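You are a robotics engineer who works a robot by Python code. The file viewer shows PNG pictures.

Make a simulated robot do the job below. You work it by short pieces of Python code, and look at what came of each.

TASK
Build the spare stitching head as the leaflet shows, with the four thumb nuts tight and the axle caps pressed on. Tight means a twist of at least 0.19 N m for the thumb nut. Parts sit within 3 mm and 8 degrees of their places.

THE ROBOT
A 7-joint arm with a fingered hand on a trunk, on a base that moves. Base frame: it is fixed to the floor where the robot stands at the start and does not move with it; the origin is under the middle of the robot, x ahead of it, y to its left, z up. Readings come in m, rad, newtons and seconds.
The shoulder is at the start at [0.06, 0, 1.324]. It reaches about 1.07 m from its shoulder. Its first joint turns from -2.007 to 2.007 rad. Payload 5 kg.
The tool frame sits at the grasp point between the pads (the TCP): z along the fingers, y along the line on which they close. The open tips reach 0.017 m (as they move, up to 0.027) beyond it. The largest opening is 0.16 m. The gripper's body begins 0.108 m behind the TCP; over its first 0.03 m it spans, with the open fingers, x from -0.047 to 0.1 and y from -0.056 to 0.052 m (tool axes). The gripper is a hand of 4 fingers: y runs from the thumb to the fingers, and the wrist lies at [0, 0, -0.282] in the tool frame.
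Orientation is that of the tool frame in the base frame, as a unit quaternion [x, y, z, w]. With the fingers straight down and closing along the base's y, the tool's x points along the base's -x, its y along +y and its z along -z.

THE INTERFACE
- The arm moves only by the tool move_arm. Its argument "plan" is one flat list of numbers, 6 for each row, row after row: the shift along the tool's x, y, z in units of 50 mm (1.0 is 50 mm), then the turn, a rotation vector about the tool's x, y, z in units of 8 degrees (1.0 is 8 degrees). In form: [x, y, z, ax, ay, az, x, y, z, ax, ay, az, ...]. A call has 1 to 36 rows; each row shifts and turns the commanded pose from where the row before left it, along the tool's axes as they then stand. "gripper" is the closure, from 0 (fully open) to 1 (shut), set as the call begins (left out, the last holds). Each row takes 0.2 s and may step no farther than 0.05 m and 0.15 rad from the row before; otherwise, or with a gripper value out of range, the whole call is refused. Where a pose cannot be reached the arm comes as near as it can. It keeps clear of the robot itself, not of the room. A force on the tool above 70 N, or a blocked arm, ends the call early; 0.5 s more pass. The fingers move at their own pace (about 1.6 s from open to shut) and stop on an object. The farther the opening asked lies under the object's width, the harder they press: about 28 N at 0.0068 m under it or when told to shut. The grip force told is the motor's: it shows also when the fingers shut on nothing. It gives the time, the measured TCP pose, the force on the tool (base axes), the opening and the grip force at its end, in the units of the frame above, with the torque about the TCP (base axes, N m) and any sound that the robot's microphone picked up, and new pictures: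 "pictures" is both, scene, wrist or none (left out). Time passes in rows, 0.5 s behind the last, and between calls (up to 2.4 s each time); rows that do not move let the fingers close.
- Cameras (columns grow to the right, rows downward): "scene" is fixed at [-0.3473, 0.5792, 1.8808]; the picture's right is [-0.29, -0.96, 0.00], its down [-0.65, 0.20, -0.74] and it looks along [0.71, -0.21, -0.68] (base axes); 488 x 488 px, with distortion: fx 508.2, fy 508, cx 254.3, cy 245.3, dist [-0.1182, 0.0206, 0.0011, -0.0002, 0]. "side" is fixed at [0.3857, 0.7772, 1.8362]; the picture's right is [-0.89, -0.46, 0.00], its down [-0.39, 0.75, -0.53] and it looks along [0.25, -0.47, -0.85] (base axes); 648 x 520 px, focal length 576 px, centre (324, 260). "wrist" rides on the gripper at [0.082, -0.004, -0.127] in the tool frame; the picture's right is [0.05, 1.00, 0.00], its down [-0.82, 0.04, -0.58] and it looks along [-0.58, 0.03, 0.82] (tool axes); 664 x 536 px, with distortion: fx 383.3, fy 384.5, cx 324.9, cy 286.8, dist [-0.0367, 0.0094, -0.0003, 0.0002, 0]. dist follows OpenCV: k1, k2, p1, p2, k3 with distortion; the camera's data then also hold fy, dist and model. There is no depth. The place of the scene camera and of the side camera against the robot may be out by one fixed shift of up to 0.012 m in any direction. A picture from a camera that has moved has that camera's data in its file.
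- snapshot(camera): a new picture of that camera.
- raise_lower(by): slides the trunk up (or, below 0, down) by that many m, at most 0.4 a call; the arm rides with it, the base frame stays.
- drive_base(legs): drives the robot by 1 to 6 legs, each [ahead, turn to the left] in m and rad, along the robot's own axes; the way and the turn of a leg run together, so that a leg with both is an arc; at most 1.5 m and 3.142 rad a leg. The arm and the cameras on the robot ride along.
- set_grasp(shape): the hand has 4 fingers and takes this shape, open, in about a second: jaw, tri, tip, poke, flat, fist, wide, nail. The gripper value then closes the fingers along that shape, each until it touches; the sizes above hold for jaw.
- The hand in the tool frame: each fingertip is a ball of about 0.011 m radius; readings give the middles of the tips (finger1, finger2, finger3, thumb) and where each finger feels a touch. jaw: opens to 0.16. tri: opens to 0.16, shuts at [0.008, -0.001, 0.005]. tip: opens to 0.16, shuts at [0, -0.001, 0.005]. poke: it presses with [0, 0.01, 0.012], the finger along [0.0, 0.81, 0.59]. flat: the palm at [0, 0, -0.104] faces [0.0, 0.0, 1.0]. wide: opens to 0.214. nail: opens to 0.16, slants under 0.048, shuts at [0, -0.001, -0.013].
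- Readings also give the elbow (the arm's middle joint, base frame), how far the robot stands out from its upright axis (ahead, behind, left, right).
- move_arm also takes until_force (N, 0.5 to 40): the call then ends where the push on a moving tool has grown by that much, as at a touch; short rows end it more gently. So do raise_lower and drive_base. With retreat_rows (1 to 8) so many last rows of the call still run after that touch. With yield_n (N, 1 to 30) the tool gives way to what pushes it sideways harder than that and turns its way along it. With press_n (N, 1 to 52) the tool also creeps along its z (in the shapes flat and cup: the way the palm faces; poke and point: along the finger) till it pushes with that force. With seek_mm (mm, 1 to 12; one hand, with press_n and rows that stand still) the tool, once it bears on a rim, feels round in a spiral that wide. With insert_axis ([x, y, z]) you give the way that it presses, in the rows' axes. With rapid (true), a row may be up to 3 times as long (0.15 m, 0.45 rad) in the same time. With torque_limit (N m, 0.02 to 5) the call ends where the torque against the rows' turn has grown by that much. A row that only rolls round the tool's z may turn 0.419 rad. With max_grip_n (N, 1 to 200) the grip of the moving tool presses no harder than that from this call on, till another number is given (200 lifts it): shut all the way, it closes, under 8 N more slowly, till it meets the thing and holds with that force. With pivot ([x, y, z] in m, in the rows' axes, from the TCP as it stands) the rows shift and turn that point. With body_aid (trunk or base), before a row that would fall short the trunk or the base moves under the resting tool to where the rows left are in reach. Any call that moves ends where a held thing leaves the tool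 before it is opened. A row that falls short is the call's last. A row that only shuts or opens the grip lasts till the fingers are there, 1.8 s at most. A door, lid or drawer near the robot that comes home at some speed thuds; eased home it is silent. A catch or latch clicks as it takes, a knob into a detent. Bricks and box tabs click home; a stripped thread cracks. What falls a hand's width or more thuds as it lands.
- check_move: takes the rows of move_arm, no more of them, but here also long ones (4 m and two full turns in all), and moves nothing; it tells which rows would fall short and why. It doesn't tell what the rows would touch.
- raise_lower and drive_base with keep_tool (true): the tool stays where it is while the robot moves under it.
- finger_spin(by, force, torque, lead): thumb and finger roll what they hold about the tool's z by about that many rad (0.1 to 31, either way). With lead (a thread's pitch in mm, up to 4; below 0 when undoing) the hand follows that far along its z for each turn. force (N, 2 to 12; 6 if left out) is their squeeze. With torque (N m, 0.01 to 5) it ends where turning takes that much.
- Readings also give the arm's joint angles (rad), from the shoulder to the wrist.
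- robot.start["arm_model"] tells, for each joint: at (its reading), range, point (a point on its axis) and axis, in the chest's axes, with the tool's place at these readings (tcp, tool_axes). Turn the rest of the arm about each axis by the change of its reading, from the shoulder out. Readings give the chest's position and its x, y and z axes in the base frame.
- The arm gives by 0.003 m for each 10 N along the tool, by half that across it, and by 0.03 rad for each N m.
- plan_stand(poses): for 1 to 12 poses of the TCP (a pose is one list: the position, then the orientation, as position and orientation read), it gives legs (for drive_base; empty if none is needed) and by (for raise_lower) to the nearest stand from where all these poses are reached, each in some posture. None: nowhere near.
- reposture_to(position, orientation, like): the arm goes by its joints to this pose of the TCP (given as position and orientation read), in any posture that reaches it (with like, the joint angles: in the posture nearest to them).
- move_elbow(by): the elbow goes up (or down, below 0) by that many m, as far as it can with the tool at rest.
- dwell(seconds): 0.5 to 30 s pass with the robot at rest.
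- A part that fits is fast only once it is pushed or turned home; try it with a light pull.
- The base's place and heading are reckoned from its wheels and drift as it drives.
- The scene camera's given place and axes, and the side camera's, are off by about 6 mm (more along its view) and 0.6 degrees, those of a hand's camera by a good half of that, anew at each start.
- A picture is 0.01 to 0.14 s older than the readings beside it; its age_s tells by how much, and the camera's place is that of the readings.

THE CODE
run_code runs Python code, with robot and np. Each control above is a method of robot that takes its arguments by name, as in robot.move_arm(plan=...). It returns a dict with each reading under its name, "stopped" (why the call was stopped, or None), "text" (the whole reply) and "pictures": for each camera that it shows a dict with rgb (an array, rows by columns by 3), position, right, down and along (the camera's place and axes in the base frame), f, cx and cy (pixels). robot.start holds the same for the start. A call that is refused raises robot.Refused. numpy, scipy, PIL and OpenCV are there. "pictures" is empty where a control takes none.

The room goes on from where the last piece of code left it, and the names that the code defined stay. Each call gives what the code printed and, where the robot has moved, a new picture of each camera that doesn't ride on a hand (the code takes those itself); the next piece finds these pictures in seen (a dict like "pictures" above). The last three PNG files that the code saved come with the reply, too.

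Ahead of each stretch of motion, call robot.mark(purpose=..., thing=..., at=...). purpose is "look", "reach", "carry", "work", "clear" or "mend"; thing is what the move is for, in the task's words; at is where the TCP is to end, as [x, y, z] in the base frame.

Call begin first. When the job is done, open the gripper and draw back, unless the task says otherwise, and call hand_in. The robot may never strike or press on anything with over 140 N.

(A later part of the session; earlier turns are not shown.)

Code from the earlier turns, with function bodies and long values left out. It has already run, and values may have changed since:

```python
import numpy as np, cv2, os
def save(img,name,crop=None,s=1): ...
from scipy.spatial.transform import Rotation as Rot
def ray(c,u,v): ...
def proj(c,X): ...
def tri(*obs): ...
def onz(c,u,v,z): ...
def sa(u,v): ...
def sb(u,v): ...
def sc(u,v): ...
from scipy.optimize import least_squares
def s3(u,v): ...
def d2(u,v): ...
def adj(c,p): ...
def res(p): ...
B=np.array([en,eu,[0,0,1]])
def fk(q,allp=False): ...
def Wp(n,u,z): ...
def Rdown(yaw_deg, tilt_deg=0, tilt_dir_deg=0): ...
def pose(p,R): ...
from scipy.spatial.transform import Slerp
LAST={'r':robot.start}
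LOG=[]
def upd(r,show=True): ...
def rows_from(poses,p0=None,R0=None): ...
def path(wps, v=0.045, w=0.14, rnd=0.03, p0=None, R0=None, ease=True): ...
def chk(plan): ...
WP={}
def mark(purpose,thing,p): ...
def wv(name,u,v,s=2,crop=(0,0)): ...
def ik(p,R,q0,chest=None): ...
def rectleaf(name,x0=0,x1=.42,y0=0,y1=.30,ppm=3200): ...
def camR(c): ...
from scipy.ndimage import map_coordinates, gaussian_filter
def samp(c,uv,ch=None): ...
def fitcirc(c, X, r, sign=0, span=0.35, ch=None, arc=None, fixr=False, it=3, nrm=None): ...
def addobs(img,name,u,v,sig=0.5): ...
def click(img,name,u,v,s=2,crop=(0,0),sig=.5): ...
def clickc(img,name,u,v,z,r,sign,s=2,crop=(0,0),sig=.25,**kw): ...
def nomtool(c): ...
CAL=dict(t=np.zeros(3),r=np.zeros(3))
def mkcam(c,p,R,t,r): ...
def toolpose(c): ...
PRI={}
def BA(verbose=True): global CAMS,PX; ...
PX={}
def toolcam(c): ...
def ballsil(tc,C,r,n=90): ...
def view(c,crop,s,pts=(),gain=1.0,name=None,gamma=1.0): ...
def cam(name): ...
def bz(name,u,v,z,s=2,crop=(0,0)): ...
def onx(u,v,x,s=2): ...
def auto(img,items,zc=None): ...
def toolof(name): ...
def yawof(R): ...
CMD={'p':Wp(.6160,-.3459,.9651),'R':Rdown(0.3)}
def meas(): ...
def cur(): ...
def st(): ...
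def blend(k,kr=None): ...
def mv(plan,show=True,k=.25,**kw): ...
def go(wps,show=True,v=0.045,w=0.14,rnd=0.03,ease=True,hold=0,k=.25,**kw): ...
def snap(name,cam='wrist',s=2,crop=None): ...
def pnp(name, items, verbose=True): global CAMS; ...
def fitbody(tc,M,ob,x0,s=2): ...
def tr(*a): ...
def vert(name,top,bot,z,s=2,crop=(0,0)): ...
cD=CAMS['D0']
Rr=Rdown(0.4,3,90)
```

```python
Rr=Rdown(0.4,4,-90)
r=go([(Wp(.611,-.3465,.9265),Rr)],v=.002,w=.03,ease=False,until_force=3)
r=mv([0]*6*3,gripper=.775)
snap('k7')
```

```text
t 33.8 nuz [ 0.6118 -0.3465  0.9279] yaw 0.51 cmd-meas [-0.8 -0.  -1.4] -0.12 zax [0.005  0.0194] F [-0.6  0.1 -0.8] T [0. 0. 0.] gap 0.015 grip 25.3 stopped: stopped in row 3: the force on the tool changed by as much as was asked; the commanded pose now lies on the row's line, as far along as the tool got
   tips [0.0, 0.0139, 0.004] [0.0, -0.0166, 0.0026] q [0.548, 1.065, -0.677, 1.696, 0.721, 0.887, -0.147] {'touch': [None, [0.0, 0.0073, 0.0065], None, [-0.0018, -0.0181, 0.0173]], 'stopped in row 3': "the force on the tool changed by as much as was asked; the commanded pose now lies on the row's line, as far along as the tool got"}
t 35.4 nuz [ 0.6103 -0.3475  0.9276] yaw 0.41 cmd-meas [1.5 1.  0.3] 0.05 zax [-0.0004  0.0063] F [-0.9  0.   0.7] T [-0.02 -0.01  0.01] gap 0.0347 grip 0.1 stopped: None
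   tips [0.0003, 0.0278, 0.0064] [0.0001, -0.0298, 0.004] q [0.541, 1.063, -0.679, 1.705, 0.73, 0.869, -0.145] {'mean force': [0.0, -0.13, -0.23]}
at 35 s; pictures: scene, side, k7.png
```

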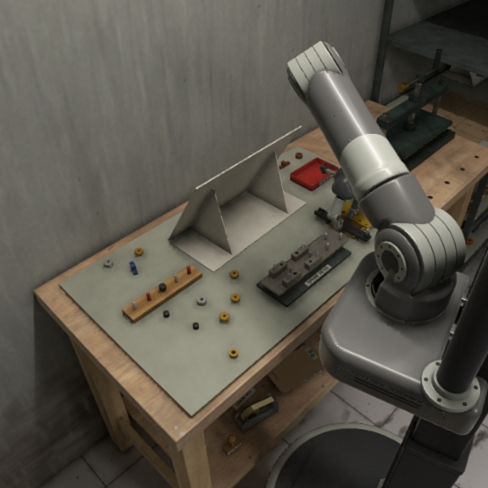

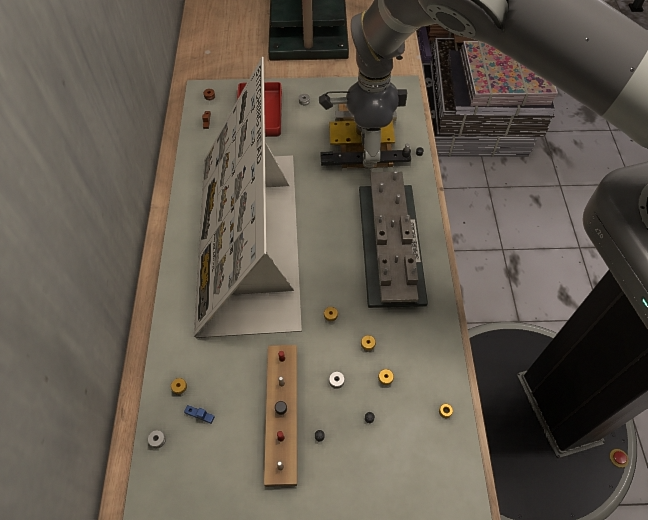

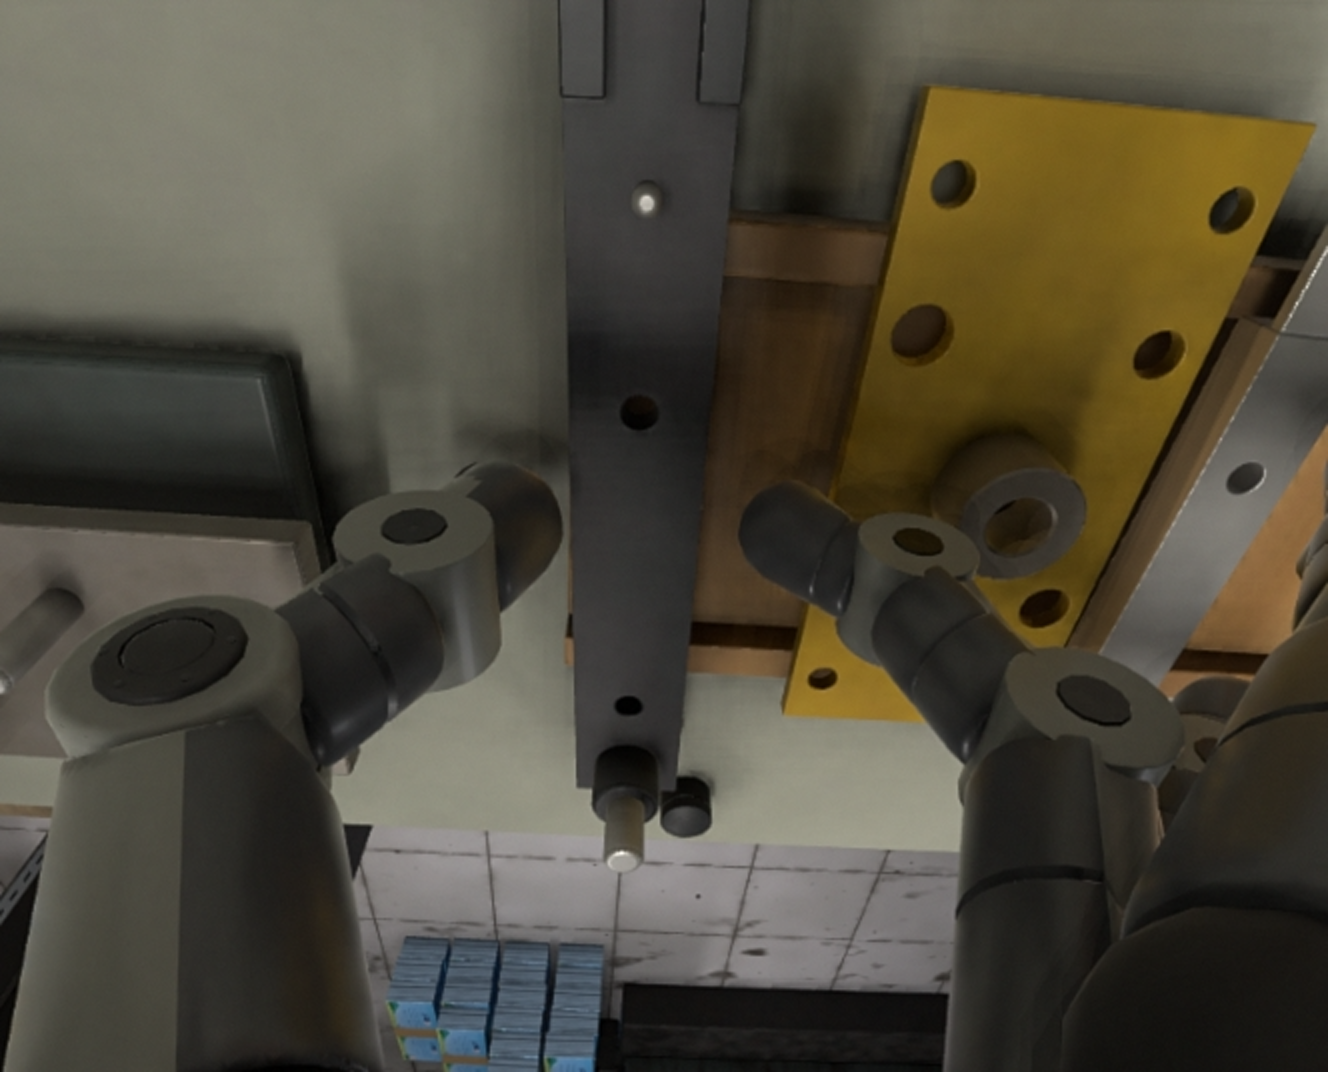

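```python
def loc(name,u,v,z,r,sign,s=2,crop=(0,0),pr=True,**kw):
    c=cam(name);X=onz(c,crop[0]+(u+.5)/s-.5,crop[1]+(v+.5)/s-.5,z);X2,r2,e=fitcirc(c,X,r,sign,**kw)
    if pr: print(name,B@X2,'d %.2f err %.2f moved %.1fpx'%(r2*2000,e,np.linalg.norm(proj(c,X2)-proj(c,X))))
    return X2
a=loc('k7',639,412,.9142,.0036,1);b=loc('k7',628,705,.9142,.0036,1);g=loc('k7',1246,477,.9175,.0035,1);print(B@PX['g1'])
d=B@(a-b);yw=np.degrees(np.arctan2(d[1],d[0]));gp=B@(a+(b-a)*.25);print(yw,gp)
Rr=Rdown(yw,4,-90)
mark('reach','black bar',Wp(gp[0],gp[1],.915))
r=go([(Wp(gp[0],gp[1]+.0005,.921),Rr)],v=.004,w=.03,ease=False)
r=go([(Wp(gp[0],gp[1]+.0005,.910),Rr)],v=.002,ease=False,until_force=2)
snap('k8')
```

```text
k7 [ 0.6321 -0.3424  0.9142] d 7.44 err 0.04 moved 0.2px
k7 [ 0.5526 -0.344   0.9142] d 7.06 err 0.05 moved 0.4px
k7 [ 0.628  -0.466   0.9175] d 7.18 err 0.03 moved 0.9px
[ 0.6265 -0.4661  0.917 ]
1.1832468079682905 [ 0.6122 -0.3428  0.9142]
t 36.5 nuz [ 0.611  -0.3427  0.9206] yaw 0.99 cmd-meas [1.2 0.4 0.4] 0.20 zax [-0.0045 -0.0339] F [ 0.1  0.4 -0.3] T [ 0.04 -0.    0.04] gap 0.0349 grip 0.0 stopped: None
   tips [0.0003, 0.0278, 0.0064] [0.0001, -0.0298, 0.004] q [0.506, 1.068, -0.681, 1.735, 0.766, 0.801, -0.127] 
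t 38.2 nuz [ 0.612  -0.3426  0.9126] yaw 1.13 cmd-meas [ 0.2  0.3 -2.6] 0.05 zax [ 0.0018 -0.0417] F [-0.2 -0.9 -0.1] T [-0.05  0.01  0.  ] gap 0.0348 grip 0.0 stopped: stopped in row 6: the force on the tool changed by as much as was asked; the commanded pose now lies on the row's line, as far along as the tool got
   tips [0.0003, 0.0278, 0.0064] [-0.0005, -0.0309, 0.0036] q [0.513, 1.077, -0.667, 1.737, 0.791, 0.773, -0.134] {'touch': [None, [0.0, 0.0402, 0.0078], None, [0.0, -0.0605, -0.0238]], 'stopped in row 6': "the force on the tool changed by as much as was asked; the commanded pose now lies on the row's line, as far along as the tool got"}
at 38 s; pictures: scene, side, k8.png
```

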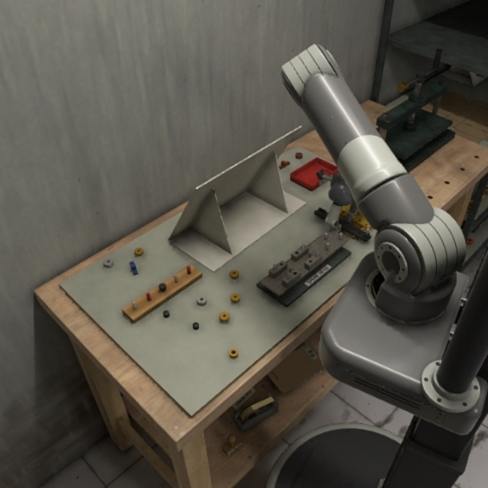

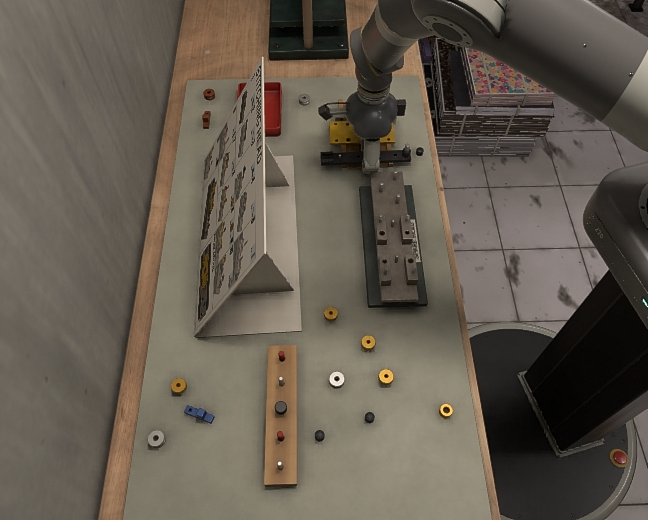

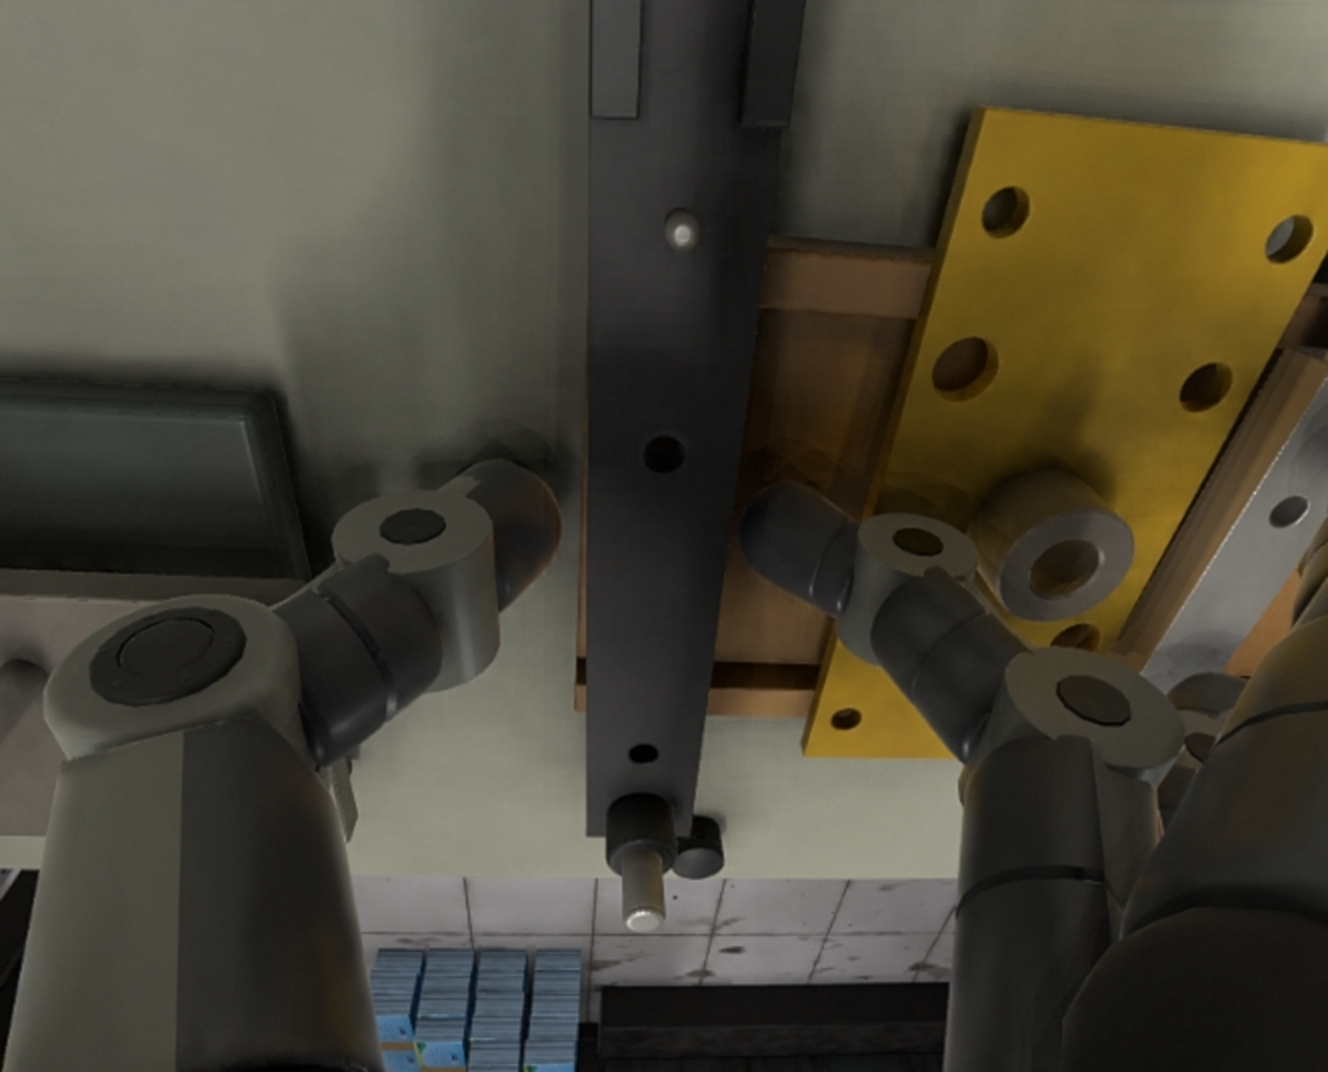

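```python
def mv(plan,show=True,k=.25,**kw):
    r=robot.move_arm(plan=[float(x) for x in plan],**kw);LAST['r']=r
    p,R=cur()
    for row in np.array(plan,float).reshape(-1,6):
        p=p+R@row[:3]*.05;R=R@Rot.from_rotvec(row[3:]*np.radians(8)).as_matrix()
    CMD['p'],CMD['R']=p,R
    if show: st()
    dR=Rot.from_matrix(R.T@meas()[1]).magnitude()
    if r['stopped'] or 'press_n' in kw or 'yield_n' in kw: blend(1,1 if dR>.008 else .3)
    elif np.abs(plan).sum()>0: blend(k)
    LOG.append(r['text']);return r
blend(1,1)
Rr=Rdown(yw,5,-90)
mark('carry','black bar',Wp(.5795,-.0834,.975))
r=go([(Wp(gp[0]-.0005,gp[1]-.0008,.9138),Rr)],gripper=.81,hold=1)
r=mv([0]*6*3,gripper=1,max_grip_n=12)
p,R=cur()
r=go([(p+Wp(0,-.001,.012),R)],v=.005)
snap('k9');print(r['fingertips'])
```

```text
t 39.3 nuz [ 0.611  -0.3449  0.9135] yaw 1.38 cmd-meas [0.7 1.3 0.3] -0.20 zax [ 0.0009 -0.0867] F [ 0.7 -0.4  0.5] T [ 0.   -0.01 -0.02] gap 0.0297 grip 0.0 stopped: None
   tips [0.0005, 0.0271, 0.0073] [0.0003, -0.027, 0.0041] q [0.487, 1.07, -0.674, 1.765, 0.82, 0.712, -0.127] {'touch': [None, None, None, [0.0029, -0.0318, 0.0191]]}
t 40.8 nuz [ 0.6109 -0.3447  0.913 ] yaw 1.38 cmd-meas [0.7 0.8 0.7] -0.15 zax [ 0.0009 -0.0867] F [ 0.4  0.7 -0.6] T [-0.    0.01  0.01] gap 0.0233 grip 11.7 stopped: None
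   tips [0.0002, 0.0205, 0.0056] [-0.0006, -0.0254, 0.0047] q [0.487, 1.07, -0.674, 1.765, 0.82, 0.712, -0.127] {'mean force': [-0.22, 0.57, 0.22], 'touch': [None, [0.0005, 0.0136, 0.0053], [-0.031, 0.1125, 0.0084], [0.0005, -0.0153, 0.0047]]}
t 42.1 nuz [ 0.6109 -0.3442  0.9262] yaw 1.38 cmd-meas [ 0.6 -0.7 -0.5] -0.15 zax [ 0.0009 -0.0867] F [ 0.   0.1 -3.9] T [ 0.02 -0.02  0.01] gap 0.0233 grip 12.1 stopped: None
   tips [0.0002, 0.0205, 0.0056] [-0.0006, -0.0254, 0.0047] q [0.478, 1.045, -0.688, 1.775, 0.798, 0.73, -0.122] {'touch': [None, [-0.0003, 0.0132, 0.005], None, [0.0004, -0.0151, 0.0054]]}
[[0.0301, 0.0956, 0.005], [0.0002, 0.0205, 0.0056], [-0.0301, 0.0973, 0.0025], [-0.0006, -0.0254, 0.0047]]
at 42 s; pictures: scene, side, k9.png
```

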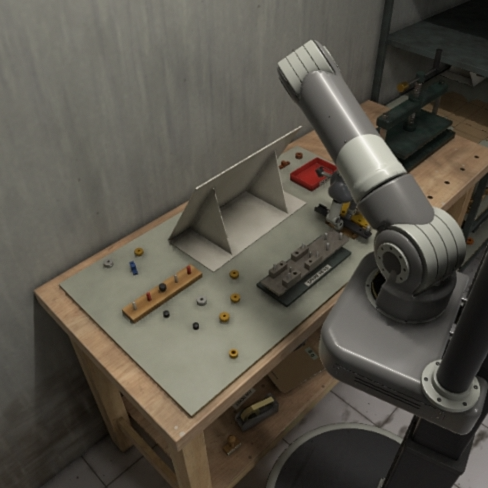

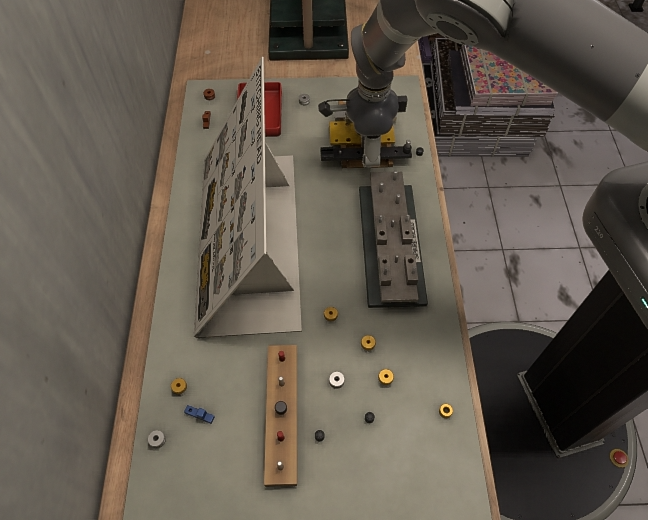

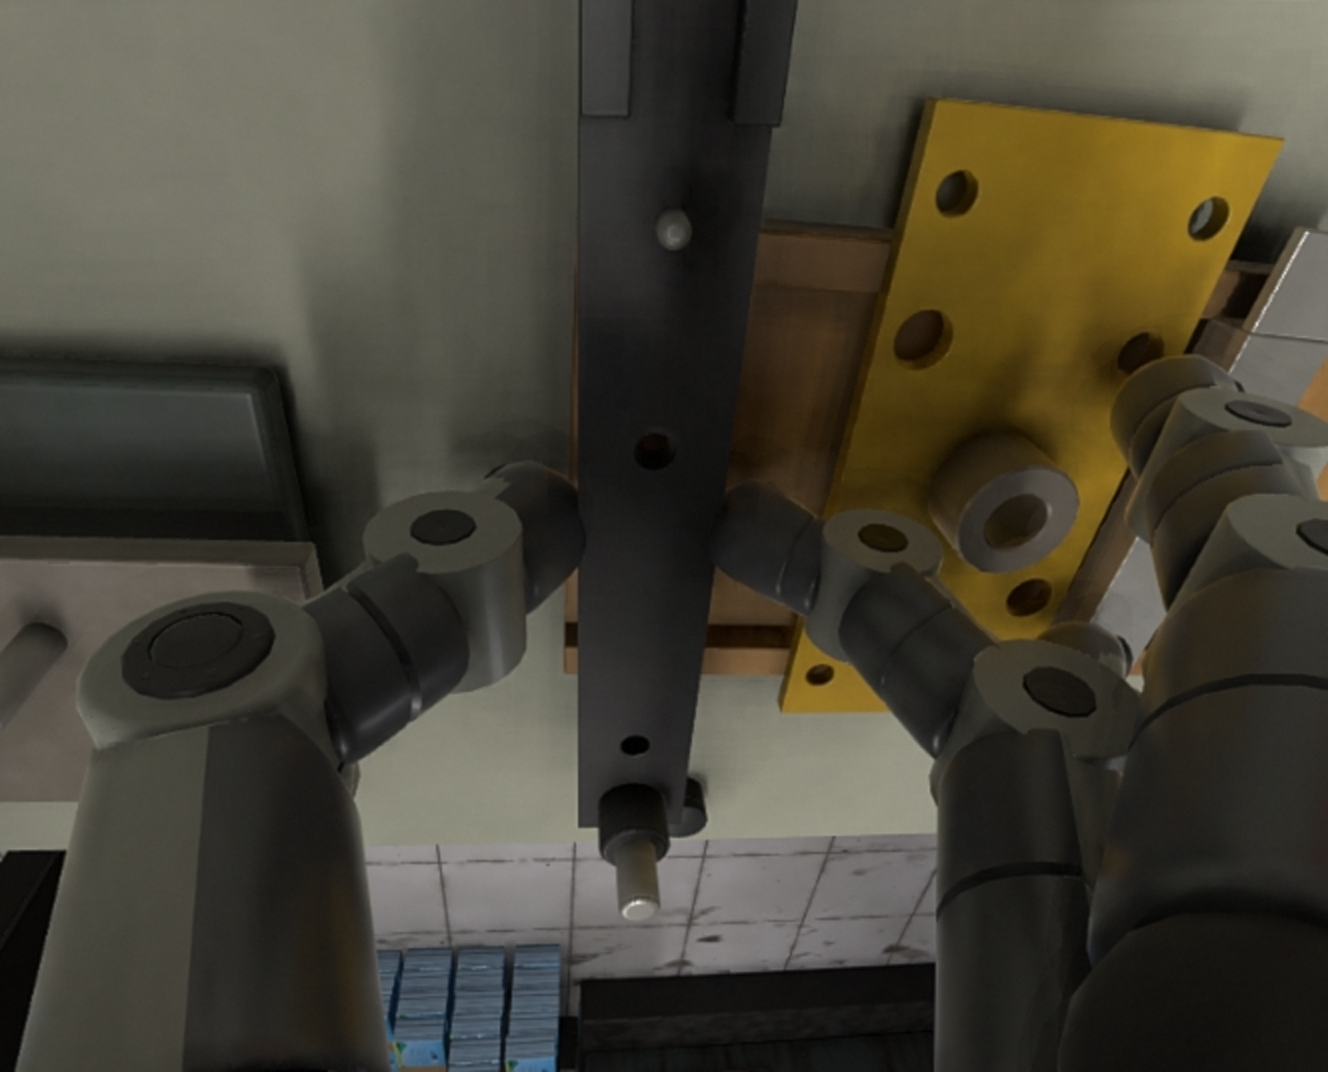

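```python
auto('k3',['k1','k2','g1','kpin','kpost']);auto('k4',['k1','k2','kpin','kpost'])
# bar corners
for img,pts in dict(k1=dict(kA=(602,630),kB=(679,634),wA=(648,92),wB=(709,97)),k2=dict(kA=(579,706),kB=(664,709),wA=(618,122),wB=(692,127)),k3=dict(kA=(523,782),kB=(617,786),wA=(538,141),wB=(624,150)),k4=dict(kA=(585,815),wA=(656,112),wB=(755,121))).items():
    for k,uv in pts.items(): click(img,k,*uv,sig=.6)
PRI['c1']=(.9084,.0005)
BA()
```

```text
k3 k1 d nu [ 0.0243 -0.113 ] dia 7.43 err 0.07 
k3 k2 d nu [-0.012   0.0229] dia 7.11 err 0.05 
k3 g1 d nu [-0.0014  0.0319] dia 7.15 err 0.04 
k3 kpin d nu [ 0.0497 -0.0475] dia 2.37 err 0.02 
k3 kpost d nu [-0.3211  0.2603] dia 7.32 err 0.09 
k4 k1 d nu [-0.0097 -0.0107] dia 7.39 err 0.07 
k4 k2 d nu [ 0.0219 -0.0192] dia 7.00 err 0.06 
k4 kpin d nu [0.0033 0.0323] dia 2.32 err 0.01 
k4 kpost d nu [0.0022 0.0166] dia 7.72 err 0.17 REJECT
cal [ 0.2156 -1.6664  2.5014 -3.9447 -2.5421 -4.1279] sd [0.6138 0.6034 0.7618 1.1377 1.2036 2.0797] rms 0.48780059337364173
D0 [ 6.18  8.73  2.03  6.18  0.47 -0.41]
S0 [ 0.02 11.61  6.41  0.31 -6.52  2.11]
h1 [-0.25  0.28 -0.1   0.72 -0.07  0.56]
h1n [-0.22  0.24 -0.07  0.46  0.21  0.4 ]
k1 [ 0.15 -0.96 -0.22 -0.78 -0.08 -1.97]
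k2 [ 0.64 -0.31  0.5  -0.59  0.07 -0.2 ]
k3 [-0.32  0.42 -0.11  0.13 -0.22  0.98]
k4 [ 0.1   0.09  0.05  0.03  0.   -0.22]
l1 [ 0.01 -0.08 -0.27 -0.3  -0.22 -0.25]
l2 [-0.   -0.    0.02  0.16 -0.06  0.26]
w0 [ 0.86  2.6  -0.03 -0.23 -0.01  0.21]
w1 [ 0.01 -0.05  0.22  0.25 -0.3   0.02]
hBL [ 0.6031 -0.0527  0.9538] sdz 0.7 3 maxerr 0.2
hBR [ 0.6027 -0.1145  0.9538] sdz 0.7 3 maxerr 0.0
hFL [ 0.5563 -0.0523  0.9538] sdz 0.7 3 maxerr 0.1
hFR [ 0.5558 -0.1141  0.9538] sdz 0.7 5 maxerr 0.4
gL [ 0.5794 -0.0632  0.9524] sdz 0.8 2 maxerr 0.1
gR [ 0.5788 -0.1431  0.9523] sdz 0.8 2 maxerr 0.1
sBR [ 0.6039 -0.1404  0.9716] sdz 0.8 2 maxerr 0.2
sFR [ 0.554  -0.1398  0.9715] sdz 0.8 2 maxerr 0.3
sFL [ 0.555  -0.0263  0.9715] sdz 0.8 2 maxerr 0.2
aB [ 0.5929 -0.2299  0.9558] sdz 0.6 6 maxerr 1.2
aL [ 0.5635 -0.1998  0.956 ] sdz 0.6 5 maxerr 0.2
aR [ 0.5631 -0.2595  0.9559] sdz 0.6 4 maxerr 0.5
k1 [ 0.6306 -0.3425  0.9114] sdz 0.6 8 maxerr 0.2
k2 [ 0.5508 -0.3417  0.9114] sdz 0.6 7 maxerr 0.1
kpost [ 0.528  -0.3414  0.9412] sdz 0.6 6 maxerr 1.0
c1 [ 0.6744 -0.3753  0.9085] sdz 0.5 6 maxerr 0.1
c2 [ 0.674  -0.4252  0.9085] sdz 0.5 6 maxerr 0.2
c3 [ 0.6484 -0.3765  0.9085] sdz 0.5 7 maxerr 0.3
c4 [ 0.6481 -0.4234  0.9084] sdz 0.5 7 maxerr 0.4
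c5 [ 0.5866 -0.376   0.9085] sdz 0.5 6 maxerr 0.2
c7 [ 0.5608 -0.3743  0.9084] sdz 0.5 6 maxerr 0.3
hub [ 0.6173 -0.3995  0.9243] sdz 0.6 6 maxerr 0.4
g1 [ 0.6263 -0.4667  0.9148] sdz 0.6 7 maxerr 0.1
kpin [ 0.6694 -0.3427  0.918 ] sdz 0.7 7 maxerr 0.2
c6 [ 0.5862 -0.4229  0.9085] sdz 0.5 5 maxerr 0.4
c8 [ 0.5603 -0.4242  0.9085] sdz 0.5 3 maxerr 0.1
g2 [ 0.5466 -0.4637  0.9148] sdz 0.6 3 maxerr 0.2
sBL [ 0.6049 -0.0271  0.9715] sdz 0.8 1 maxerr 0.0
n1 [0.7033 0.0246 0.907 ] sdz 1.0 3 maxerr 0.2
n2 [0.64   0.0831 0.907 ] sdz 1.0 3 maxerr 0.1
n3 [0.6143 0.1469 0.907 ] sdz 1.0 3 maxerr 0.0
n4 [0.9644 0.1508 0.9069] sdz 1.0 4 maxerr 0.6
r1 [0.6979 0.1479 0.905 ] sdz 0.9 4 maxerr 0.2
r2 [0.9922 0.2373 0.9049] sdz 0.9 3 maxerr 0.4
r3 [ 0.7426 -0.5332  0.9049] sdz 0.9 3 maxerr 0.4
P1 [ 0.9084 -0.1127  0.9816] sdz 1.4 2 maxerr 0.3
P2 [ 0.8648 -0.1136  1.0556] sdz 1.2 2 maxerr 1.1
P3 [ 0.8626 -0.0335  1.0577] sdz 1.2 2 maxerr 0.5
P4 [ 0.9509 -0.1112  0.9075] sdz 1.9 2 maxerr 0.2
P5 [ 0.9566 -0.2709  0.908 ] sdz 2.1 2 maxerr 0.3
P6 [ 0.9113 -0.1927  0.9834] sdz 1.5 2 maxerr 0.5
kA [ 0.5188 -0.3281  0.9115] sdz 1.5 4 maxerr 0.4
kB [ 0.5191 -0.3557  0.912 ] sdz 2.1 3 maxerr 0.6
wA [ 0.6838 -0.3359  0.9142] sdz 2.1 4 maxerr 0.5
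wB [ 0.6837 -0.3503  0.9156] sdz 2.0 4 maxerr 0.5
at 42 s; pictures: none, as the robot has not moved
```

```python
def circ(c,r,pol=0,n=28,arc=(0,360)):
    a=np.radians(np.linspace(arc[0],arc[1],n,endpoint=False));D=np.stack([np.cos(a),np.sin(a),0*a],1)
    return np.c_[np.array(c)+r*D,-D[:,1],D[:,0],0*a,D,np.full(n,pol)]
def seg(a,b,out,pol=0,step=.002):
    a,b=np.array(a,float),np.array(b,float);n=max(int(np.linalg.norm(b-a)/step),2);t=(np.arange(n)+.5)/n;d=(b-a)/np.linalg.norm(b-a)
    return np.c_[a+t[:,None]*(b-a),np.tile(d,(n,1)),np.tile(out,(n,1)),np.full(n,pol)]
def edges(c,M,p,R,rng=3.,thr=2.0,mask=None):
    X=p+M[:,:3]@R.T;uv=proj(c,X);t=proj(c,X+M[:,3:6]@R.T*1e-4)-uv;t/=np.linalg.norm(t,axis=1)[:,None]+1e-12
    n=np.stack([t[:,1],-t[:,0]],1);o=proj(c,X+M[:,6:9]@R.T*1e-4)-uv;n*=np.where((o*n).sum(1)<0,-1,1)[:,None]
    ok=(uv[:,0]>4)&(uv[:,0]<c['rgb'].shape[1]-5)&(uv[:,1]>4)&(uv[:,1]<c['rgb'].shape[0]-5)
    if mask is not None: ok&=~mask[np.clip(uv[:,1].round().astype(int),0,535),np.clip(uv[:,0].round().astype(int),0,663)]
    ss=np.arange(-rng-.5,rng+.51,.25);G=0
    if '_g' not in c or c['_g'][0] is not c['rgb']:
        from scipy.ndimage import spline_filter
        c['_g']=(c['rgb'],[spline_filter(c['rgb'][...,k].astype(float),3,mode='nearest') for k in range(3)])
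    prof=np.zeros((len(M),len(ss),3))
    for dt in(-.8,0,.8):
        q=uv[:,None]+n[:,None]*ss[None,:,None]+t[:,None]*dt
        for k in range(3): prof[...,k]+=map_coordinates(c['_g'][1][k],[q[...,1],q[...,0]],order=3,mode='nearest',prefilter=False)/3
    g3=np.gradient(gaussian_filter(prof,(0,1.2,0)),axis=1)*4
    g=np.where(M[:,9:10]==0,np.sqrt((g3**2).mean(2)),g3.mean(2)*M[:,9:10])
    k=(g[:,2:-2]*np.exp(-.5*(ss[2:-2]/(rng*1.3))**2)).argmax(1)+2;ii=np.arange(len(M))
    for _ in range(2): k=np.clip(k+(g[ii,k+1]>g[ii,k]).astype(int)-(g[ii,k-1]>g[ii,k]).astype(int),1,len(ss)-2)
    den=g[ii,k-1]-2*g[ii,k]+g[ii,k+1];dk=np.clip(.5*(g[ii,k-1]-g[ii,k+1])/np.minimum(den,-1e-9),-1,1)
    ok&=(g[ii,k]>thr)&(k>1)&(k<len(ss)-2)
    return uv+n*(ss[k]+dk*.25)[:,None],n,ok,np.minimum(g[ii,k]/8,1)
def track(c,M,p,R,st_=2.,sr=30.,rngs=(6,3,1.5,1.5),mask=None,piv=None,thr=2.0):
    # fits the pose of edge model M seen by camera c; priors st_ mm, sr mrad (scalars or 3-vectors in the camera's frame of reference)
    p0,R0=np.array(p,float),R.copy();d=np.zeros(6);piv=p0 if piv is None else piv
    def ap(d):
        Q=Rot.from_rotvec(d[3:]/1000).as_matrix();return piv+Q@(p0-piv)+d[:3]/1000,Q@R0
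    for rg in rngs:
        q,n,ok,wg=edges(c,M,*ap(d),rg,thr,mask)
        def f(d):
            p_,R_=ap(d);return np.r_[((proj(c,p_+M[ok,:3]@R_.T)-q[ok])*n[ok]).sum(1)*wg[ok]]
        fs=max(rg/5,.3)
        def g(d):
            e=f(d);return np.r_[np.sign(e)*np.sqrt(np.log1p((e/fs)**2))*fs/1.0,d[:3]/st_,d[3:]/sr]
        s=least_squares(g,d);d=s.x
    e=f(d);p_,R_=ap(d)
    return p_,R_,dict(n=int(ok.sum()),med=round(float(np.median(np.abs(e))),2),d=np.round(d,1),sd=np.round(np.sqrt(np.diag(np.linalg.pinv(s.jac.T@s.jac))),2))
def mpts(c,M,p,R): return proj(c,p+M[:,:3]@R.T)
# black bar: origin top face at k1, x toward fork, z up
BAR=np.vstack([circ((0,0,0),.00365,1),circ((-.0798,0,0),.0036,1),circ((.0388,0,.0066),.0012,-1,12),circ((-.1026,0,.0298),.0037,-1,20),
  seg((-.111,.014,0),(-.04,.014,0),(0,1,0)),seg((-.111,-.014,0),(-.04,-.014,0),(0,-1,0)),seg((0,.014,0),(.05,.014,0),(0,1,0)),seg((0,-.014,0),(.05,-.014,0),(0,-1,0)),seg((-.1118,.014,0),(-.1118,.009,0),(-1,0,0),step=.001)])
def Rz(deg): return B.T@Rot.from_euler('z',deg,degrees=True).as_matrix()
for nm in('k1','k4'):
    p,R,i=track(cam(nm),BAR,PX['k1'],Rz(-.57));print(nm,B@p,np.degrees(Rot.from_matrix(B@R).as_rotvec()),i)
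tc=toolcam(WP['k9']);FL=np.diag([1,-1,-1.])
x,e=fitbody(tc,dict(k1=(0,0,0),k2=(-.0798,0,0),kpin=(.0388,0,.0066),kpost=(-.1026,0,.0298)),dict(k1=(655,451),k2=(635,745),kpin=(675,235),kpost=(639,909)),[.02,0,.007,0,0,0]);print(x[:3],np.degrees(x[3:]),e)
pb,Rb,i=track(tc,BAR,x[:3],Rot.from_rotvec(x[3:]).as_matrix()@FL,sr=60);print(pb,np.degrees(Rot.from_matrix(Rb@FL).as_rotvec()),i)
view(tc,(250,20,420,480),3,[(mpts(tc,BAR,pb,Rb),(255,0,0))],1.8,'a.png')
```

```text
k1 [ 0.6305 -0.3423  0.9112] [-0.152   0.0789 -0.4556] {'n': 213, 'med': 0.17, 'd': array([-0.1,  0.1, -0.2, -3. , -0.1,  2. ]), 'sd': array([0.22, 0.17, 0.9 , 8.88, 8.45, 1.2 ])}
k4 [ 0.6306 -0.3424  0.9115] [-0.4022  0.0763 -0.4649] {'n': 213, 'med': 0.18, 'd': array([ 0. ,  0.1,  0.1, -6.8, -2.3,  1.8]), 'sd': array([0.16, 0.14, 0.45, 7.24, 4.8 , 0.93])}
[ 0.0192 -0.0009  0.003 ] [4.5342 0.825  0.1731] [-0.0077 -0.0221  0.003  -0.0978  0.003   0.0268  0.0021  0.0799]
[ 0.0194 -0.0011  0.0023] [4.5064 1.1716 0.1128] {'n': 213, 'med': 0.13, 'd': array([ 0.2, -0.1, -0.7, -0.5,  6.1, -0.8]), 'sd': array([0.23, 0.05, 0.43, 9.  , 3.93, 0.82])}
at 42 s; pictures: a.png
```

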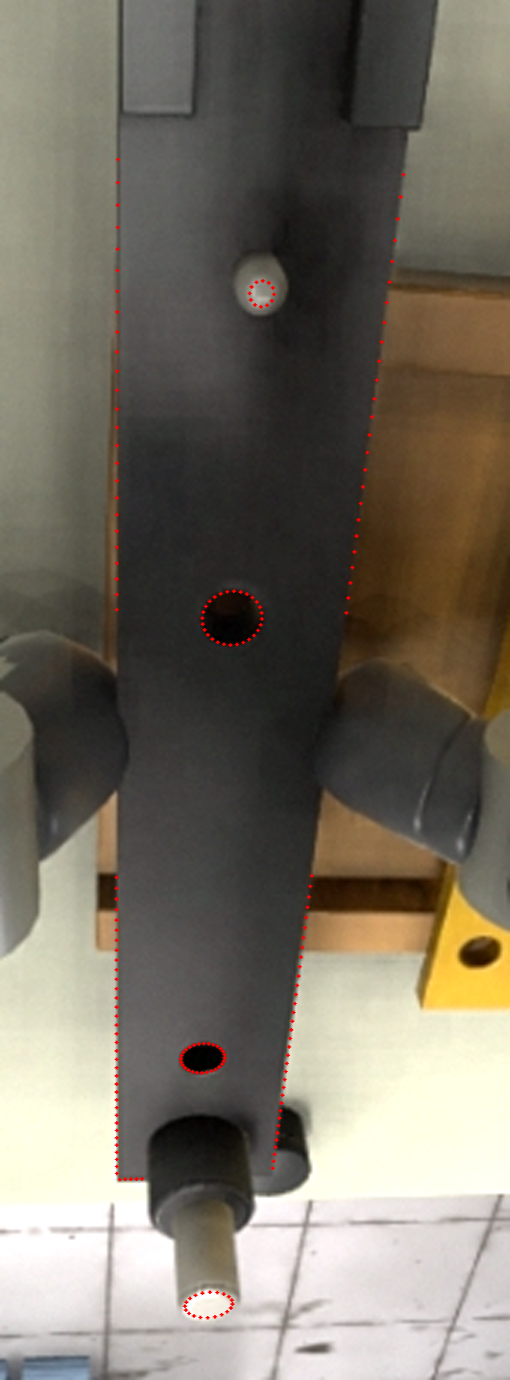

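```python
HP=Wp(.57948,-.0834,.9538);HR=Rz(89.58)
def H(x,y,z): return HP+HR@np.array([x,y,z],float)
def toH(X): return (np.array(X)-HP)@HR
for k in ['hBL','hBR','hFL','hFR','gL','gR','sBL','sBR','sFL','sFR','aL','aB','aR']: print(k,toH(PX[k]))
def rectM(x0,x1,y0,y1,z):
    return [seg((x0,y0,z),(x1,y0,z),(0,-1,0)),seg((x0,y1,z),(x1,y1,z),(0,1,0)),seg((x0,y0,z),(x0,y1,z),(-1,0,0)),seg((x1,y0,z),(x1,y1,z),(1,0,0))]
HOLES=dict(BL=(.0309,-.0234,.0044),BR=(-.0309,-.0234,.0054),FL=(.0309,.0234,.0054),FR=(-.0309,.0234,.0044))
STUDS=dict(BL=(.0566,-.025),BR=(-.0566,-.025),FL=(.0566,.025),FR=(-.0566,.025))
mH={k:circ((x,y,0),r,1,36) for k,(x,y,r) in HOLES.items()}
mS={k:circ((x,y,.0177),.0019,-1,14) for k,(x,y) in STUDS.items()}
HEAD=np.vstack(list(mH.values())+list(mS.values()))
A=dict(s=6,crop=(0,110))
print([toH(B.T@bz('h1',u,v,.9538,**A)) for u,v in [(361,160),(412,323),(692,173),(726,342),(1184,203),(1204,362),(48,549),(492,573),(788,587),(1234,610),(1251,744)]])
print(vert('h1',(1234,610),(1271,545),.9538,**A),vert('h1',(492,573),(570,510),.9538,**A),vert('h1',(361,160),(457,116),.9538,**A))
def toolfor(pw,Rw,pb,Rb):
    R=Rw@Rb.T;return pw-R@pb,R
pb=np.array([.0193,-.001,.0026]);Rb=Rot.from_rotvec(np.radians([4.5,1.0,.13])).as_matrix()@FL
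pt,Rt=toolfor(H(.0202,0,.007+.008),HR,pb,Rb);print(B@pt,yawof(Rt))
p,R=cur()
mark('carry','black bar',pt-[0,0,.026])
wps=[(p+Wp(0,-.002,.075),R),(Wp(.59,-.22,1.015),Slerp([0,1],Rot.from_matrix([R,Rt]))(.55).as_matrix()),(pt+[0,0,.04],Rt),(pt,Rt)]
r=chk(path(wps,v=.03,w=.12))
if 'fall short' not in r['text']:
    go(wps,v=.03,w=.12);snap('k10')
```

```text
hBL [ 0.0309 -0.0234 -0.    ]
hBR [-0.031  -0.0234 -0.    ]
hFL [ 0.0309  0.0235 -0.    ]
hFR [-0.0309  0.0235 -0.    ]
gL [ 0.0202  0.0002 -0.0014]
gR [-0.0597  0.0002 -0.0015]
sBL [ 0.0565 -0.025   0.0177]
sBR [-0.0568 -0.0248  0.0178]
sFL [0.0569 0.0249 0.0177]
sFR [-0.0566  0.025   0.0177]
aL [-0.1166  0.0151  0.0022]
aB [-0.1464 -0.0145  0.002 ]
aR [-0.1762  0.015   0.0021]
[array([ 0.0173, -0.0324,  0.    ]), array([ 0.0173, -0.015 ,  0.    ]), array([-0.0181, -0.0328,  0.    ]), array([-0.0175, -0.0146,  0.    ]), array([-0.0705, -0.0325,  0.    ]), array([-0.0706, -0.0153,  0.    ]), array([0.0698, 0.0145, 0.    ]), array([0.0171, 0.0147, 0.    ]), array([-0.0179,  0.0145,  0.    ]), array([-0.0706,  0.0145,  0.    ]), array([-0.0707,  0.0322,  0.    ])]
(array([ 0.5645, -0.1539,  0.9538]), np.float64(-0.019064308720955436)) (array([ 0.5649, -0.0661,  0.9538]), np.float64(-0.0190963992790103)) (array([ 0.612 , -0.0663,  0.9538]), np.float64(-0.019311139472724115))
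[ 0.5803 -0.0825  0.9718] 89.67062492341259
18 rows: every row is in reach
fingertips at the last pose, as now bent (base frame): [[0.615, 0.287, 0.973], [0.565, 0.225, 0.967], [0.646, 0.236, 0.977], [0.525, 0.203, 0.965]]
t 46.1 nuz [ 0.5814 -0.0825  0.97  ] yaw 89.47 cmd-meas [-1.1  0.1  1.8] 0.20 zax [ 0.072  -0.0207] F [-1.2  0.7 -4.1] T [ 0.01 -0.05  0.01] gap 0.0233 grip 11.8 stopped: None
   tips [0.0002, 0.0205, 0.0056] [-0.0006, -0.0254, 0.0047] q [0.442, 0.579, -0.183, 2.356, 0.609, 0.201, -1.037] {'touch': [None, [-0.0001, 0.0132, 0.0054], None, [0.0004, -0.0155, 0.005]]}
at 46 s; pictures: scene, side, k10.png
```

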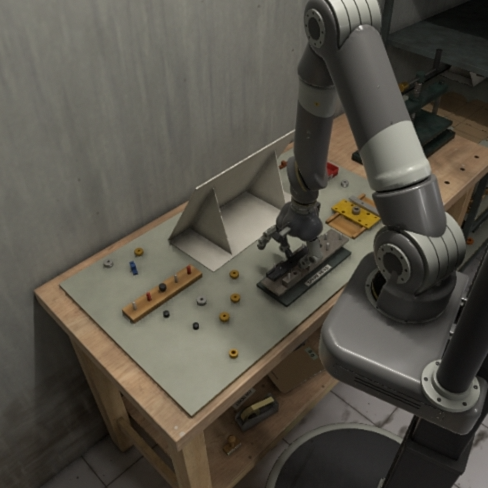

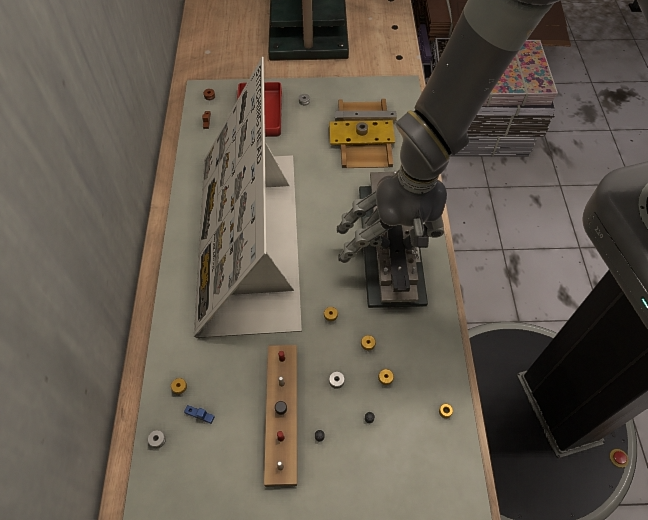

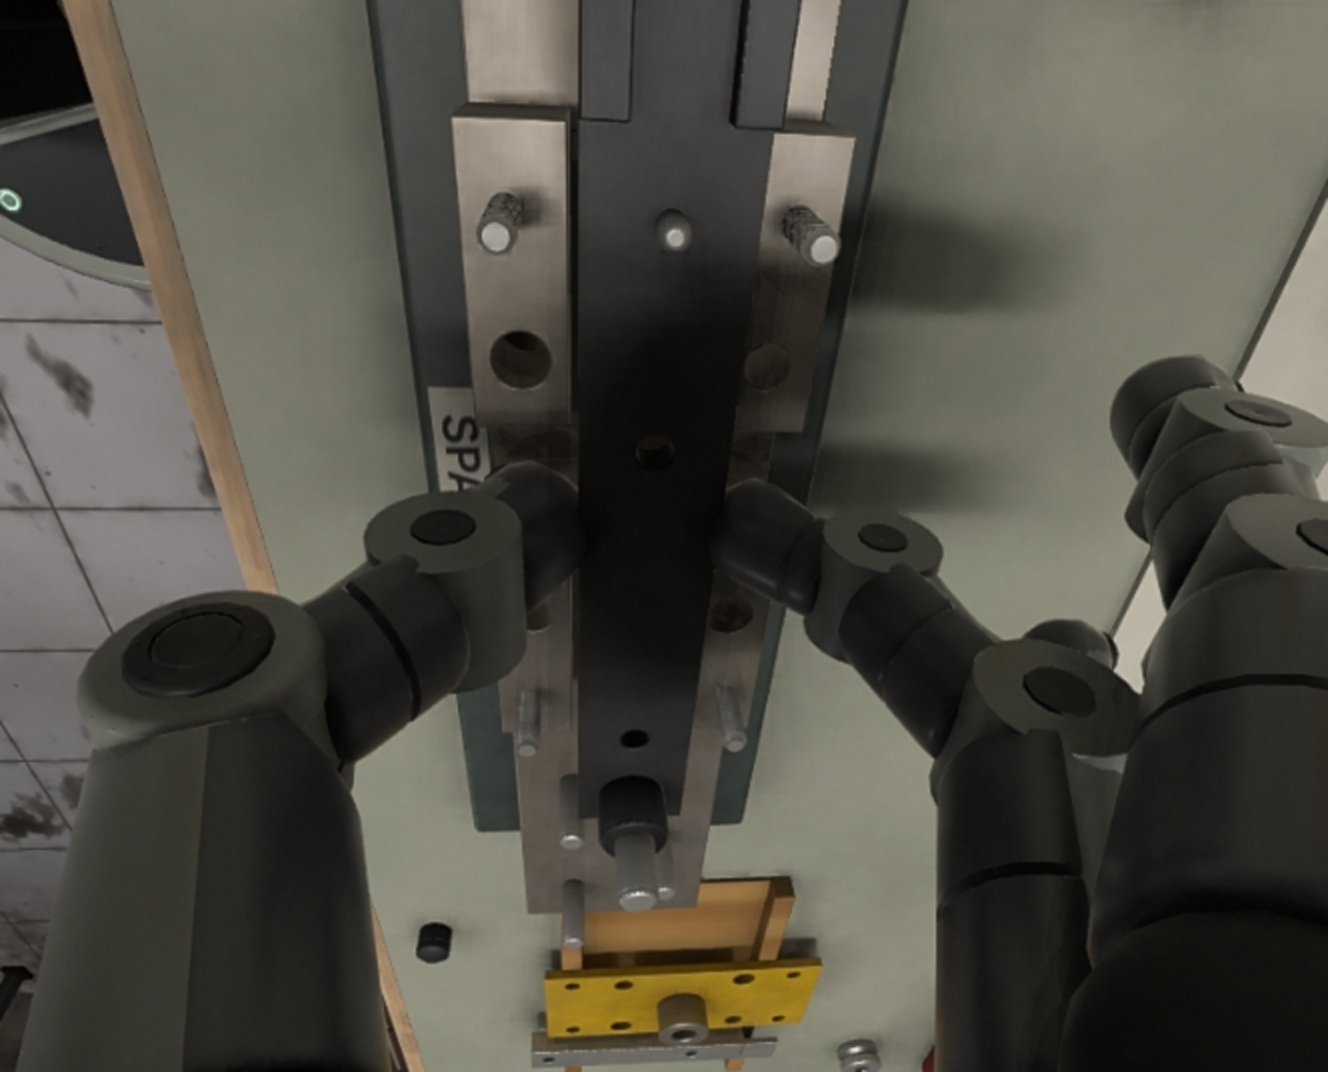

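```python
mB={k:np.vstack(rectM(*sorted((sx*.0175,sx*.0703)),*sorted((sy*.0146,sy*.0325)),0)) for k,(sx,sy) in dict(BL=(1,-1),BR=(-1,-1),FL=(1,1),FR=(-1,1)).items()}
def headfit(name,M,mask=None,**kw):
    # pose of the head in the tool frame of that picture
    c=WP[name];p,R=toolpose(c);tc=toolcam(c)
    ph,Rh,i=track(tc,M,R.T@(HP-p),R.T@HR,mask=mask,piv=np.zeros(3),**{**dict(st_=1.0,sr=np.array([2.,2.,3.])),**kw})
    Rt=HR@Rh.T;pt=HP-Rt@ph;CAMS[name]=mkcam(c,pt,Rt,CAL['t'],CAL['r'])
    print('head',i,'tool',B@pt,'yaw %.2f'%yawof(Rt),'cmd-true',np.round(B@(c['cmd'][0]-pt)*1000,1),'%.2f'%(yawof(c['cmd'][1])-yawof(Rt)))
    return tc,ph,Rh
def rel(ph,Rh,pb,Rb,pts=((0,0,0),)):
    Rr=Rh.T@Rb;pr=Rh.T@(pb-ph)
    print('in head: rot',np.round(np.degrees(Rot.from_matrix(Rr).as_rotvec()),2),[np.round((pr+Rr@np.array(q))*1000,2) for q in pts]);return pr,Rr
M1=np.vstack([mH['FL'],mH['BL'],mB['FL'],mB['BL'][mB['BL'][:,1]<-.017]]+list(mS.values()))
tc,ph,Rh=headfit('k10',M1)
x,e=fitbody(tc,dict(k1=(0,0,0),k2=(-.0798,0,0),kpin=(.0388,0,.0066),kpost=(-.1026,0,.0298)),dict(k1=(655,452),k2=(635,738),kpin=(676,237),kpost=(638,899)),[.02,0,.007,0,0,0]);print(x[:3],np.degrees(x[3:]),e)
pb,Rb,i=track(tc,BAR,x[:3],Rot.from_rotvec(x[3:]).as_matrix()@FL,sr=30,rngs=(2,1.5,1.5));print(pb,np.degrees(Rot.from_matrix(Rb@FL).as_rotvec()),i)
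rel(ph,Rh,pb,Rb,[(0,0,-.007),(-.0798,0,-.007),(.05,0,-.007)])
view(tc,(210,20,450,480),3,[(mpts(tc,BAR,pb,Rb),(255,0,0)),(mpts(tc,M1,ph,Rh),(0,255,0))],1.8,'a.png')
```

```text
head {'n': 227, 'med': 0.32, 'd': array([ 1. , -0.8,  0. ,  0.1, -0.6, -1.5]), 'sd': array([0.08, 0.08, 0.16, 1.84, 1.64, 1.36])} tool [ 0.5815 -0.0831  0.9704] yaw 89.55 cmd-true [-0.9  0.6  0.9] 0.07
[ 0.0201 -0.001   0.0009] [4.3199 3.4431 0.1229] [ 0.0925 -0.0747 -0.0698 -0.3634 -0.0506  0.092   0.0294  0.2982]
[ 0.0197 -0.001   0.0017] [5.339  2.7712 0.132 ] {'n': 195, 'med': 0.15, 'd': array([ -0.5,  -0.1,   0.8,  17.8, -11.7,  -0.8]), 'sd': array([0.19, 0.04, 0.41, 8.63, 3.82, 0.87])}
in head: rot [ 1.14 -1.74 -0.07] [array([20.14, -1.01,  7.47]), array([-59.62,  -0.89,   5.05]), array([70.12, -1.09,  8.99])]
at 46 s; pictures: a.png
```

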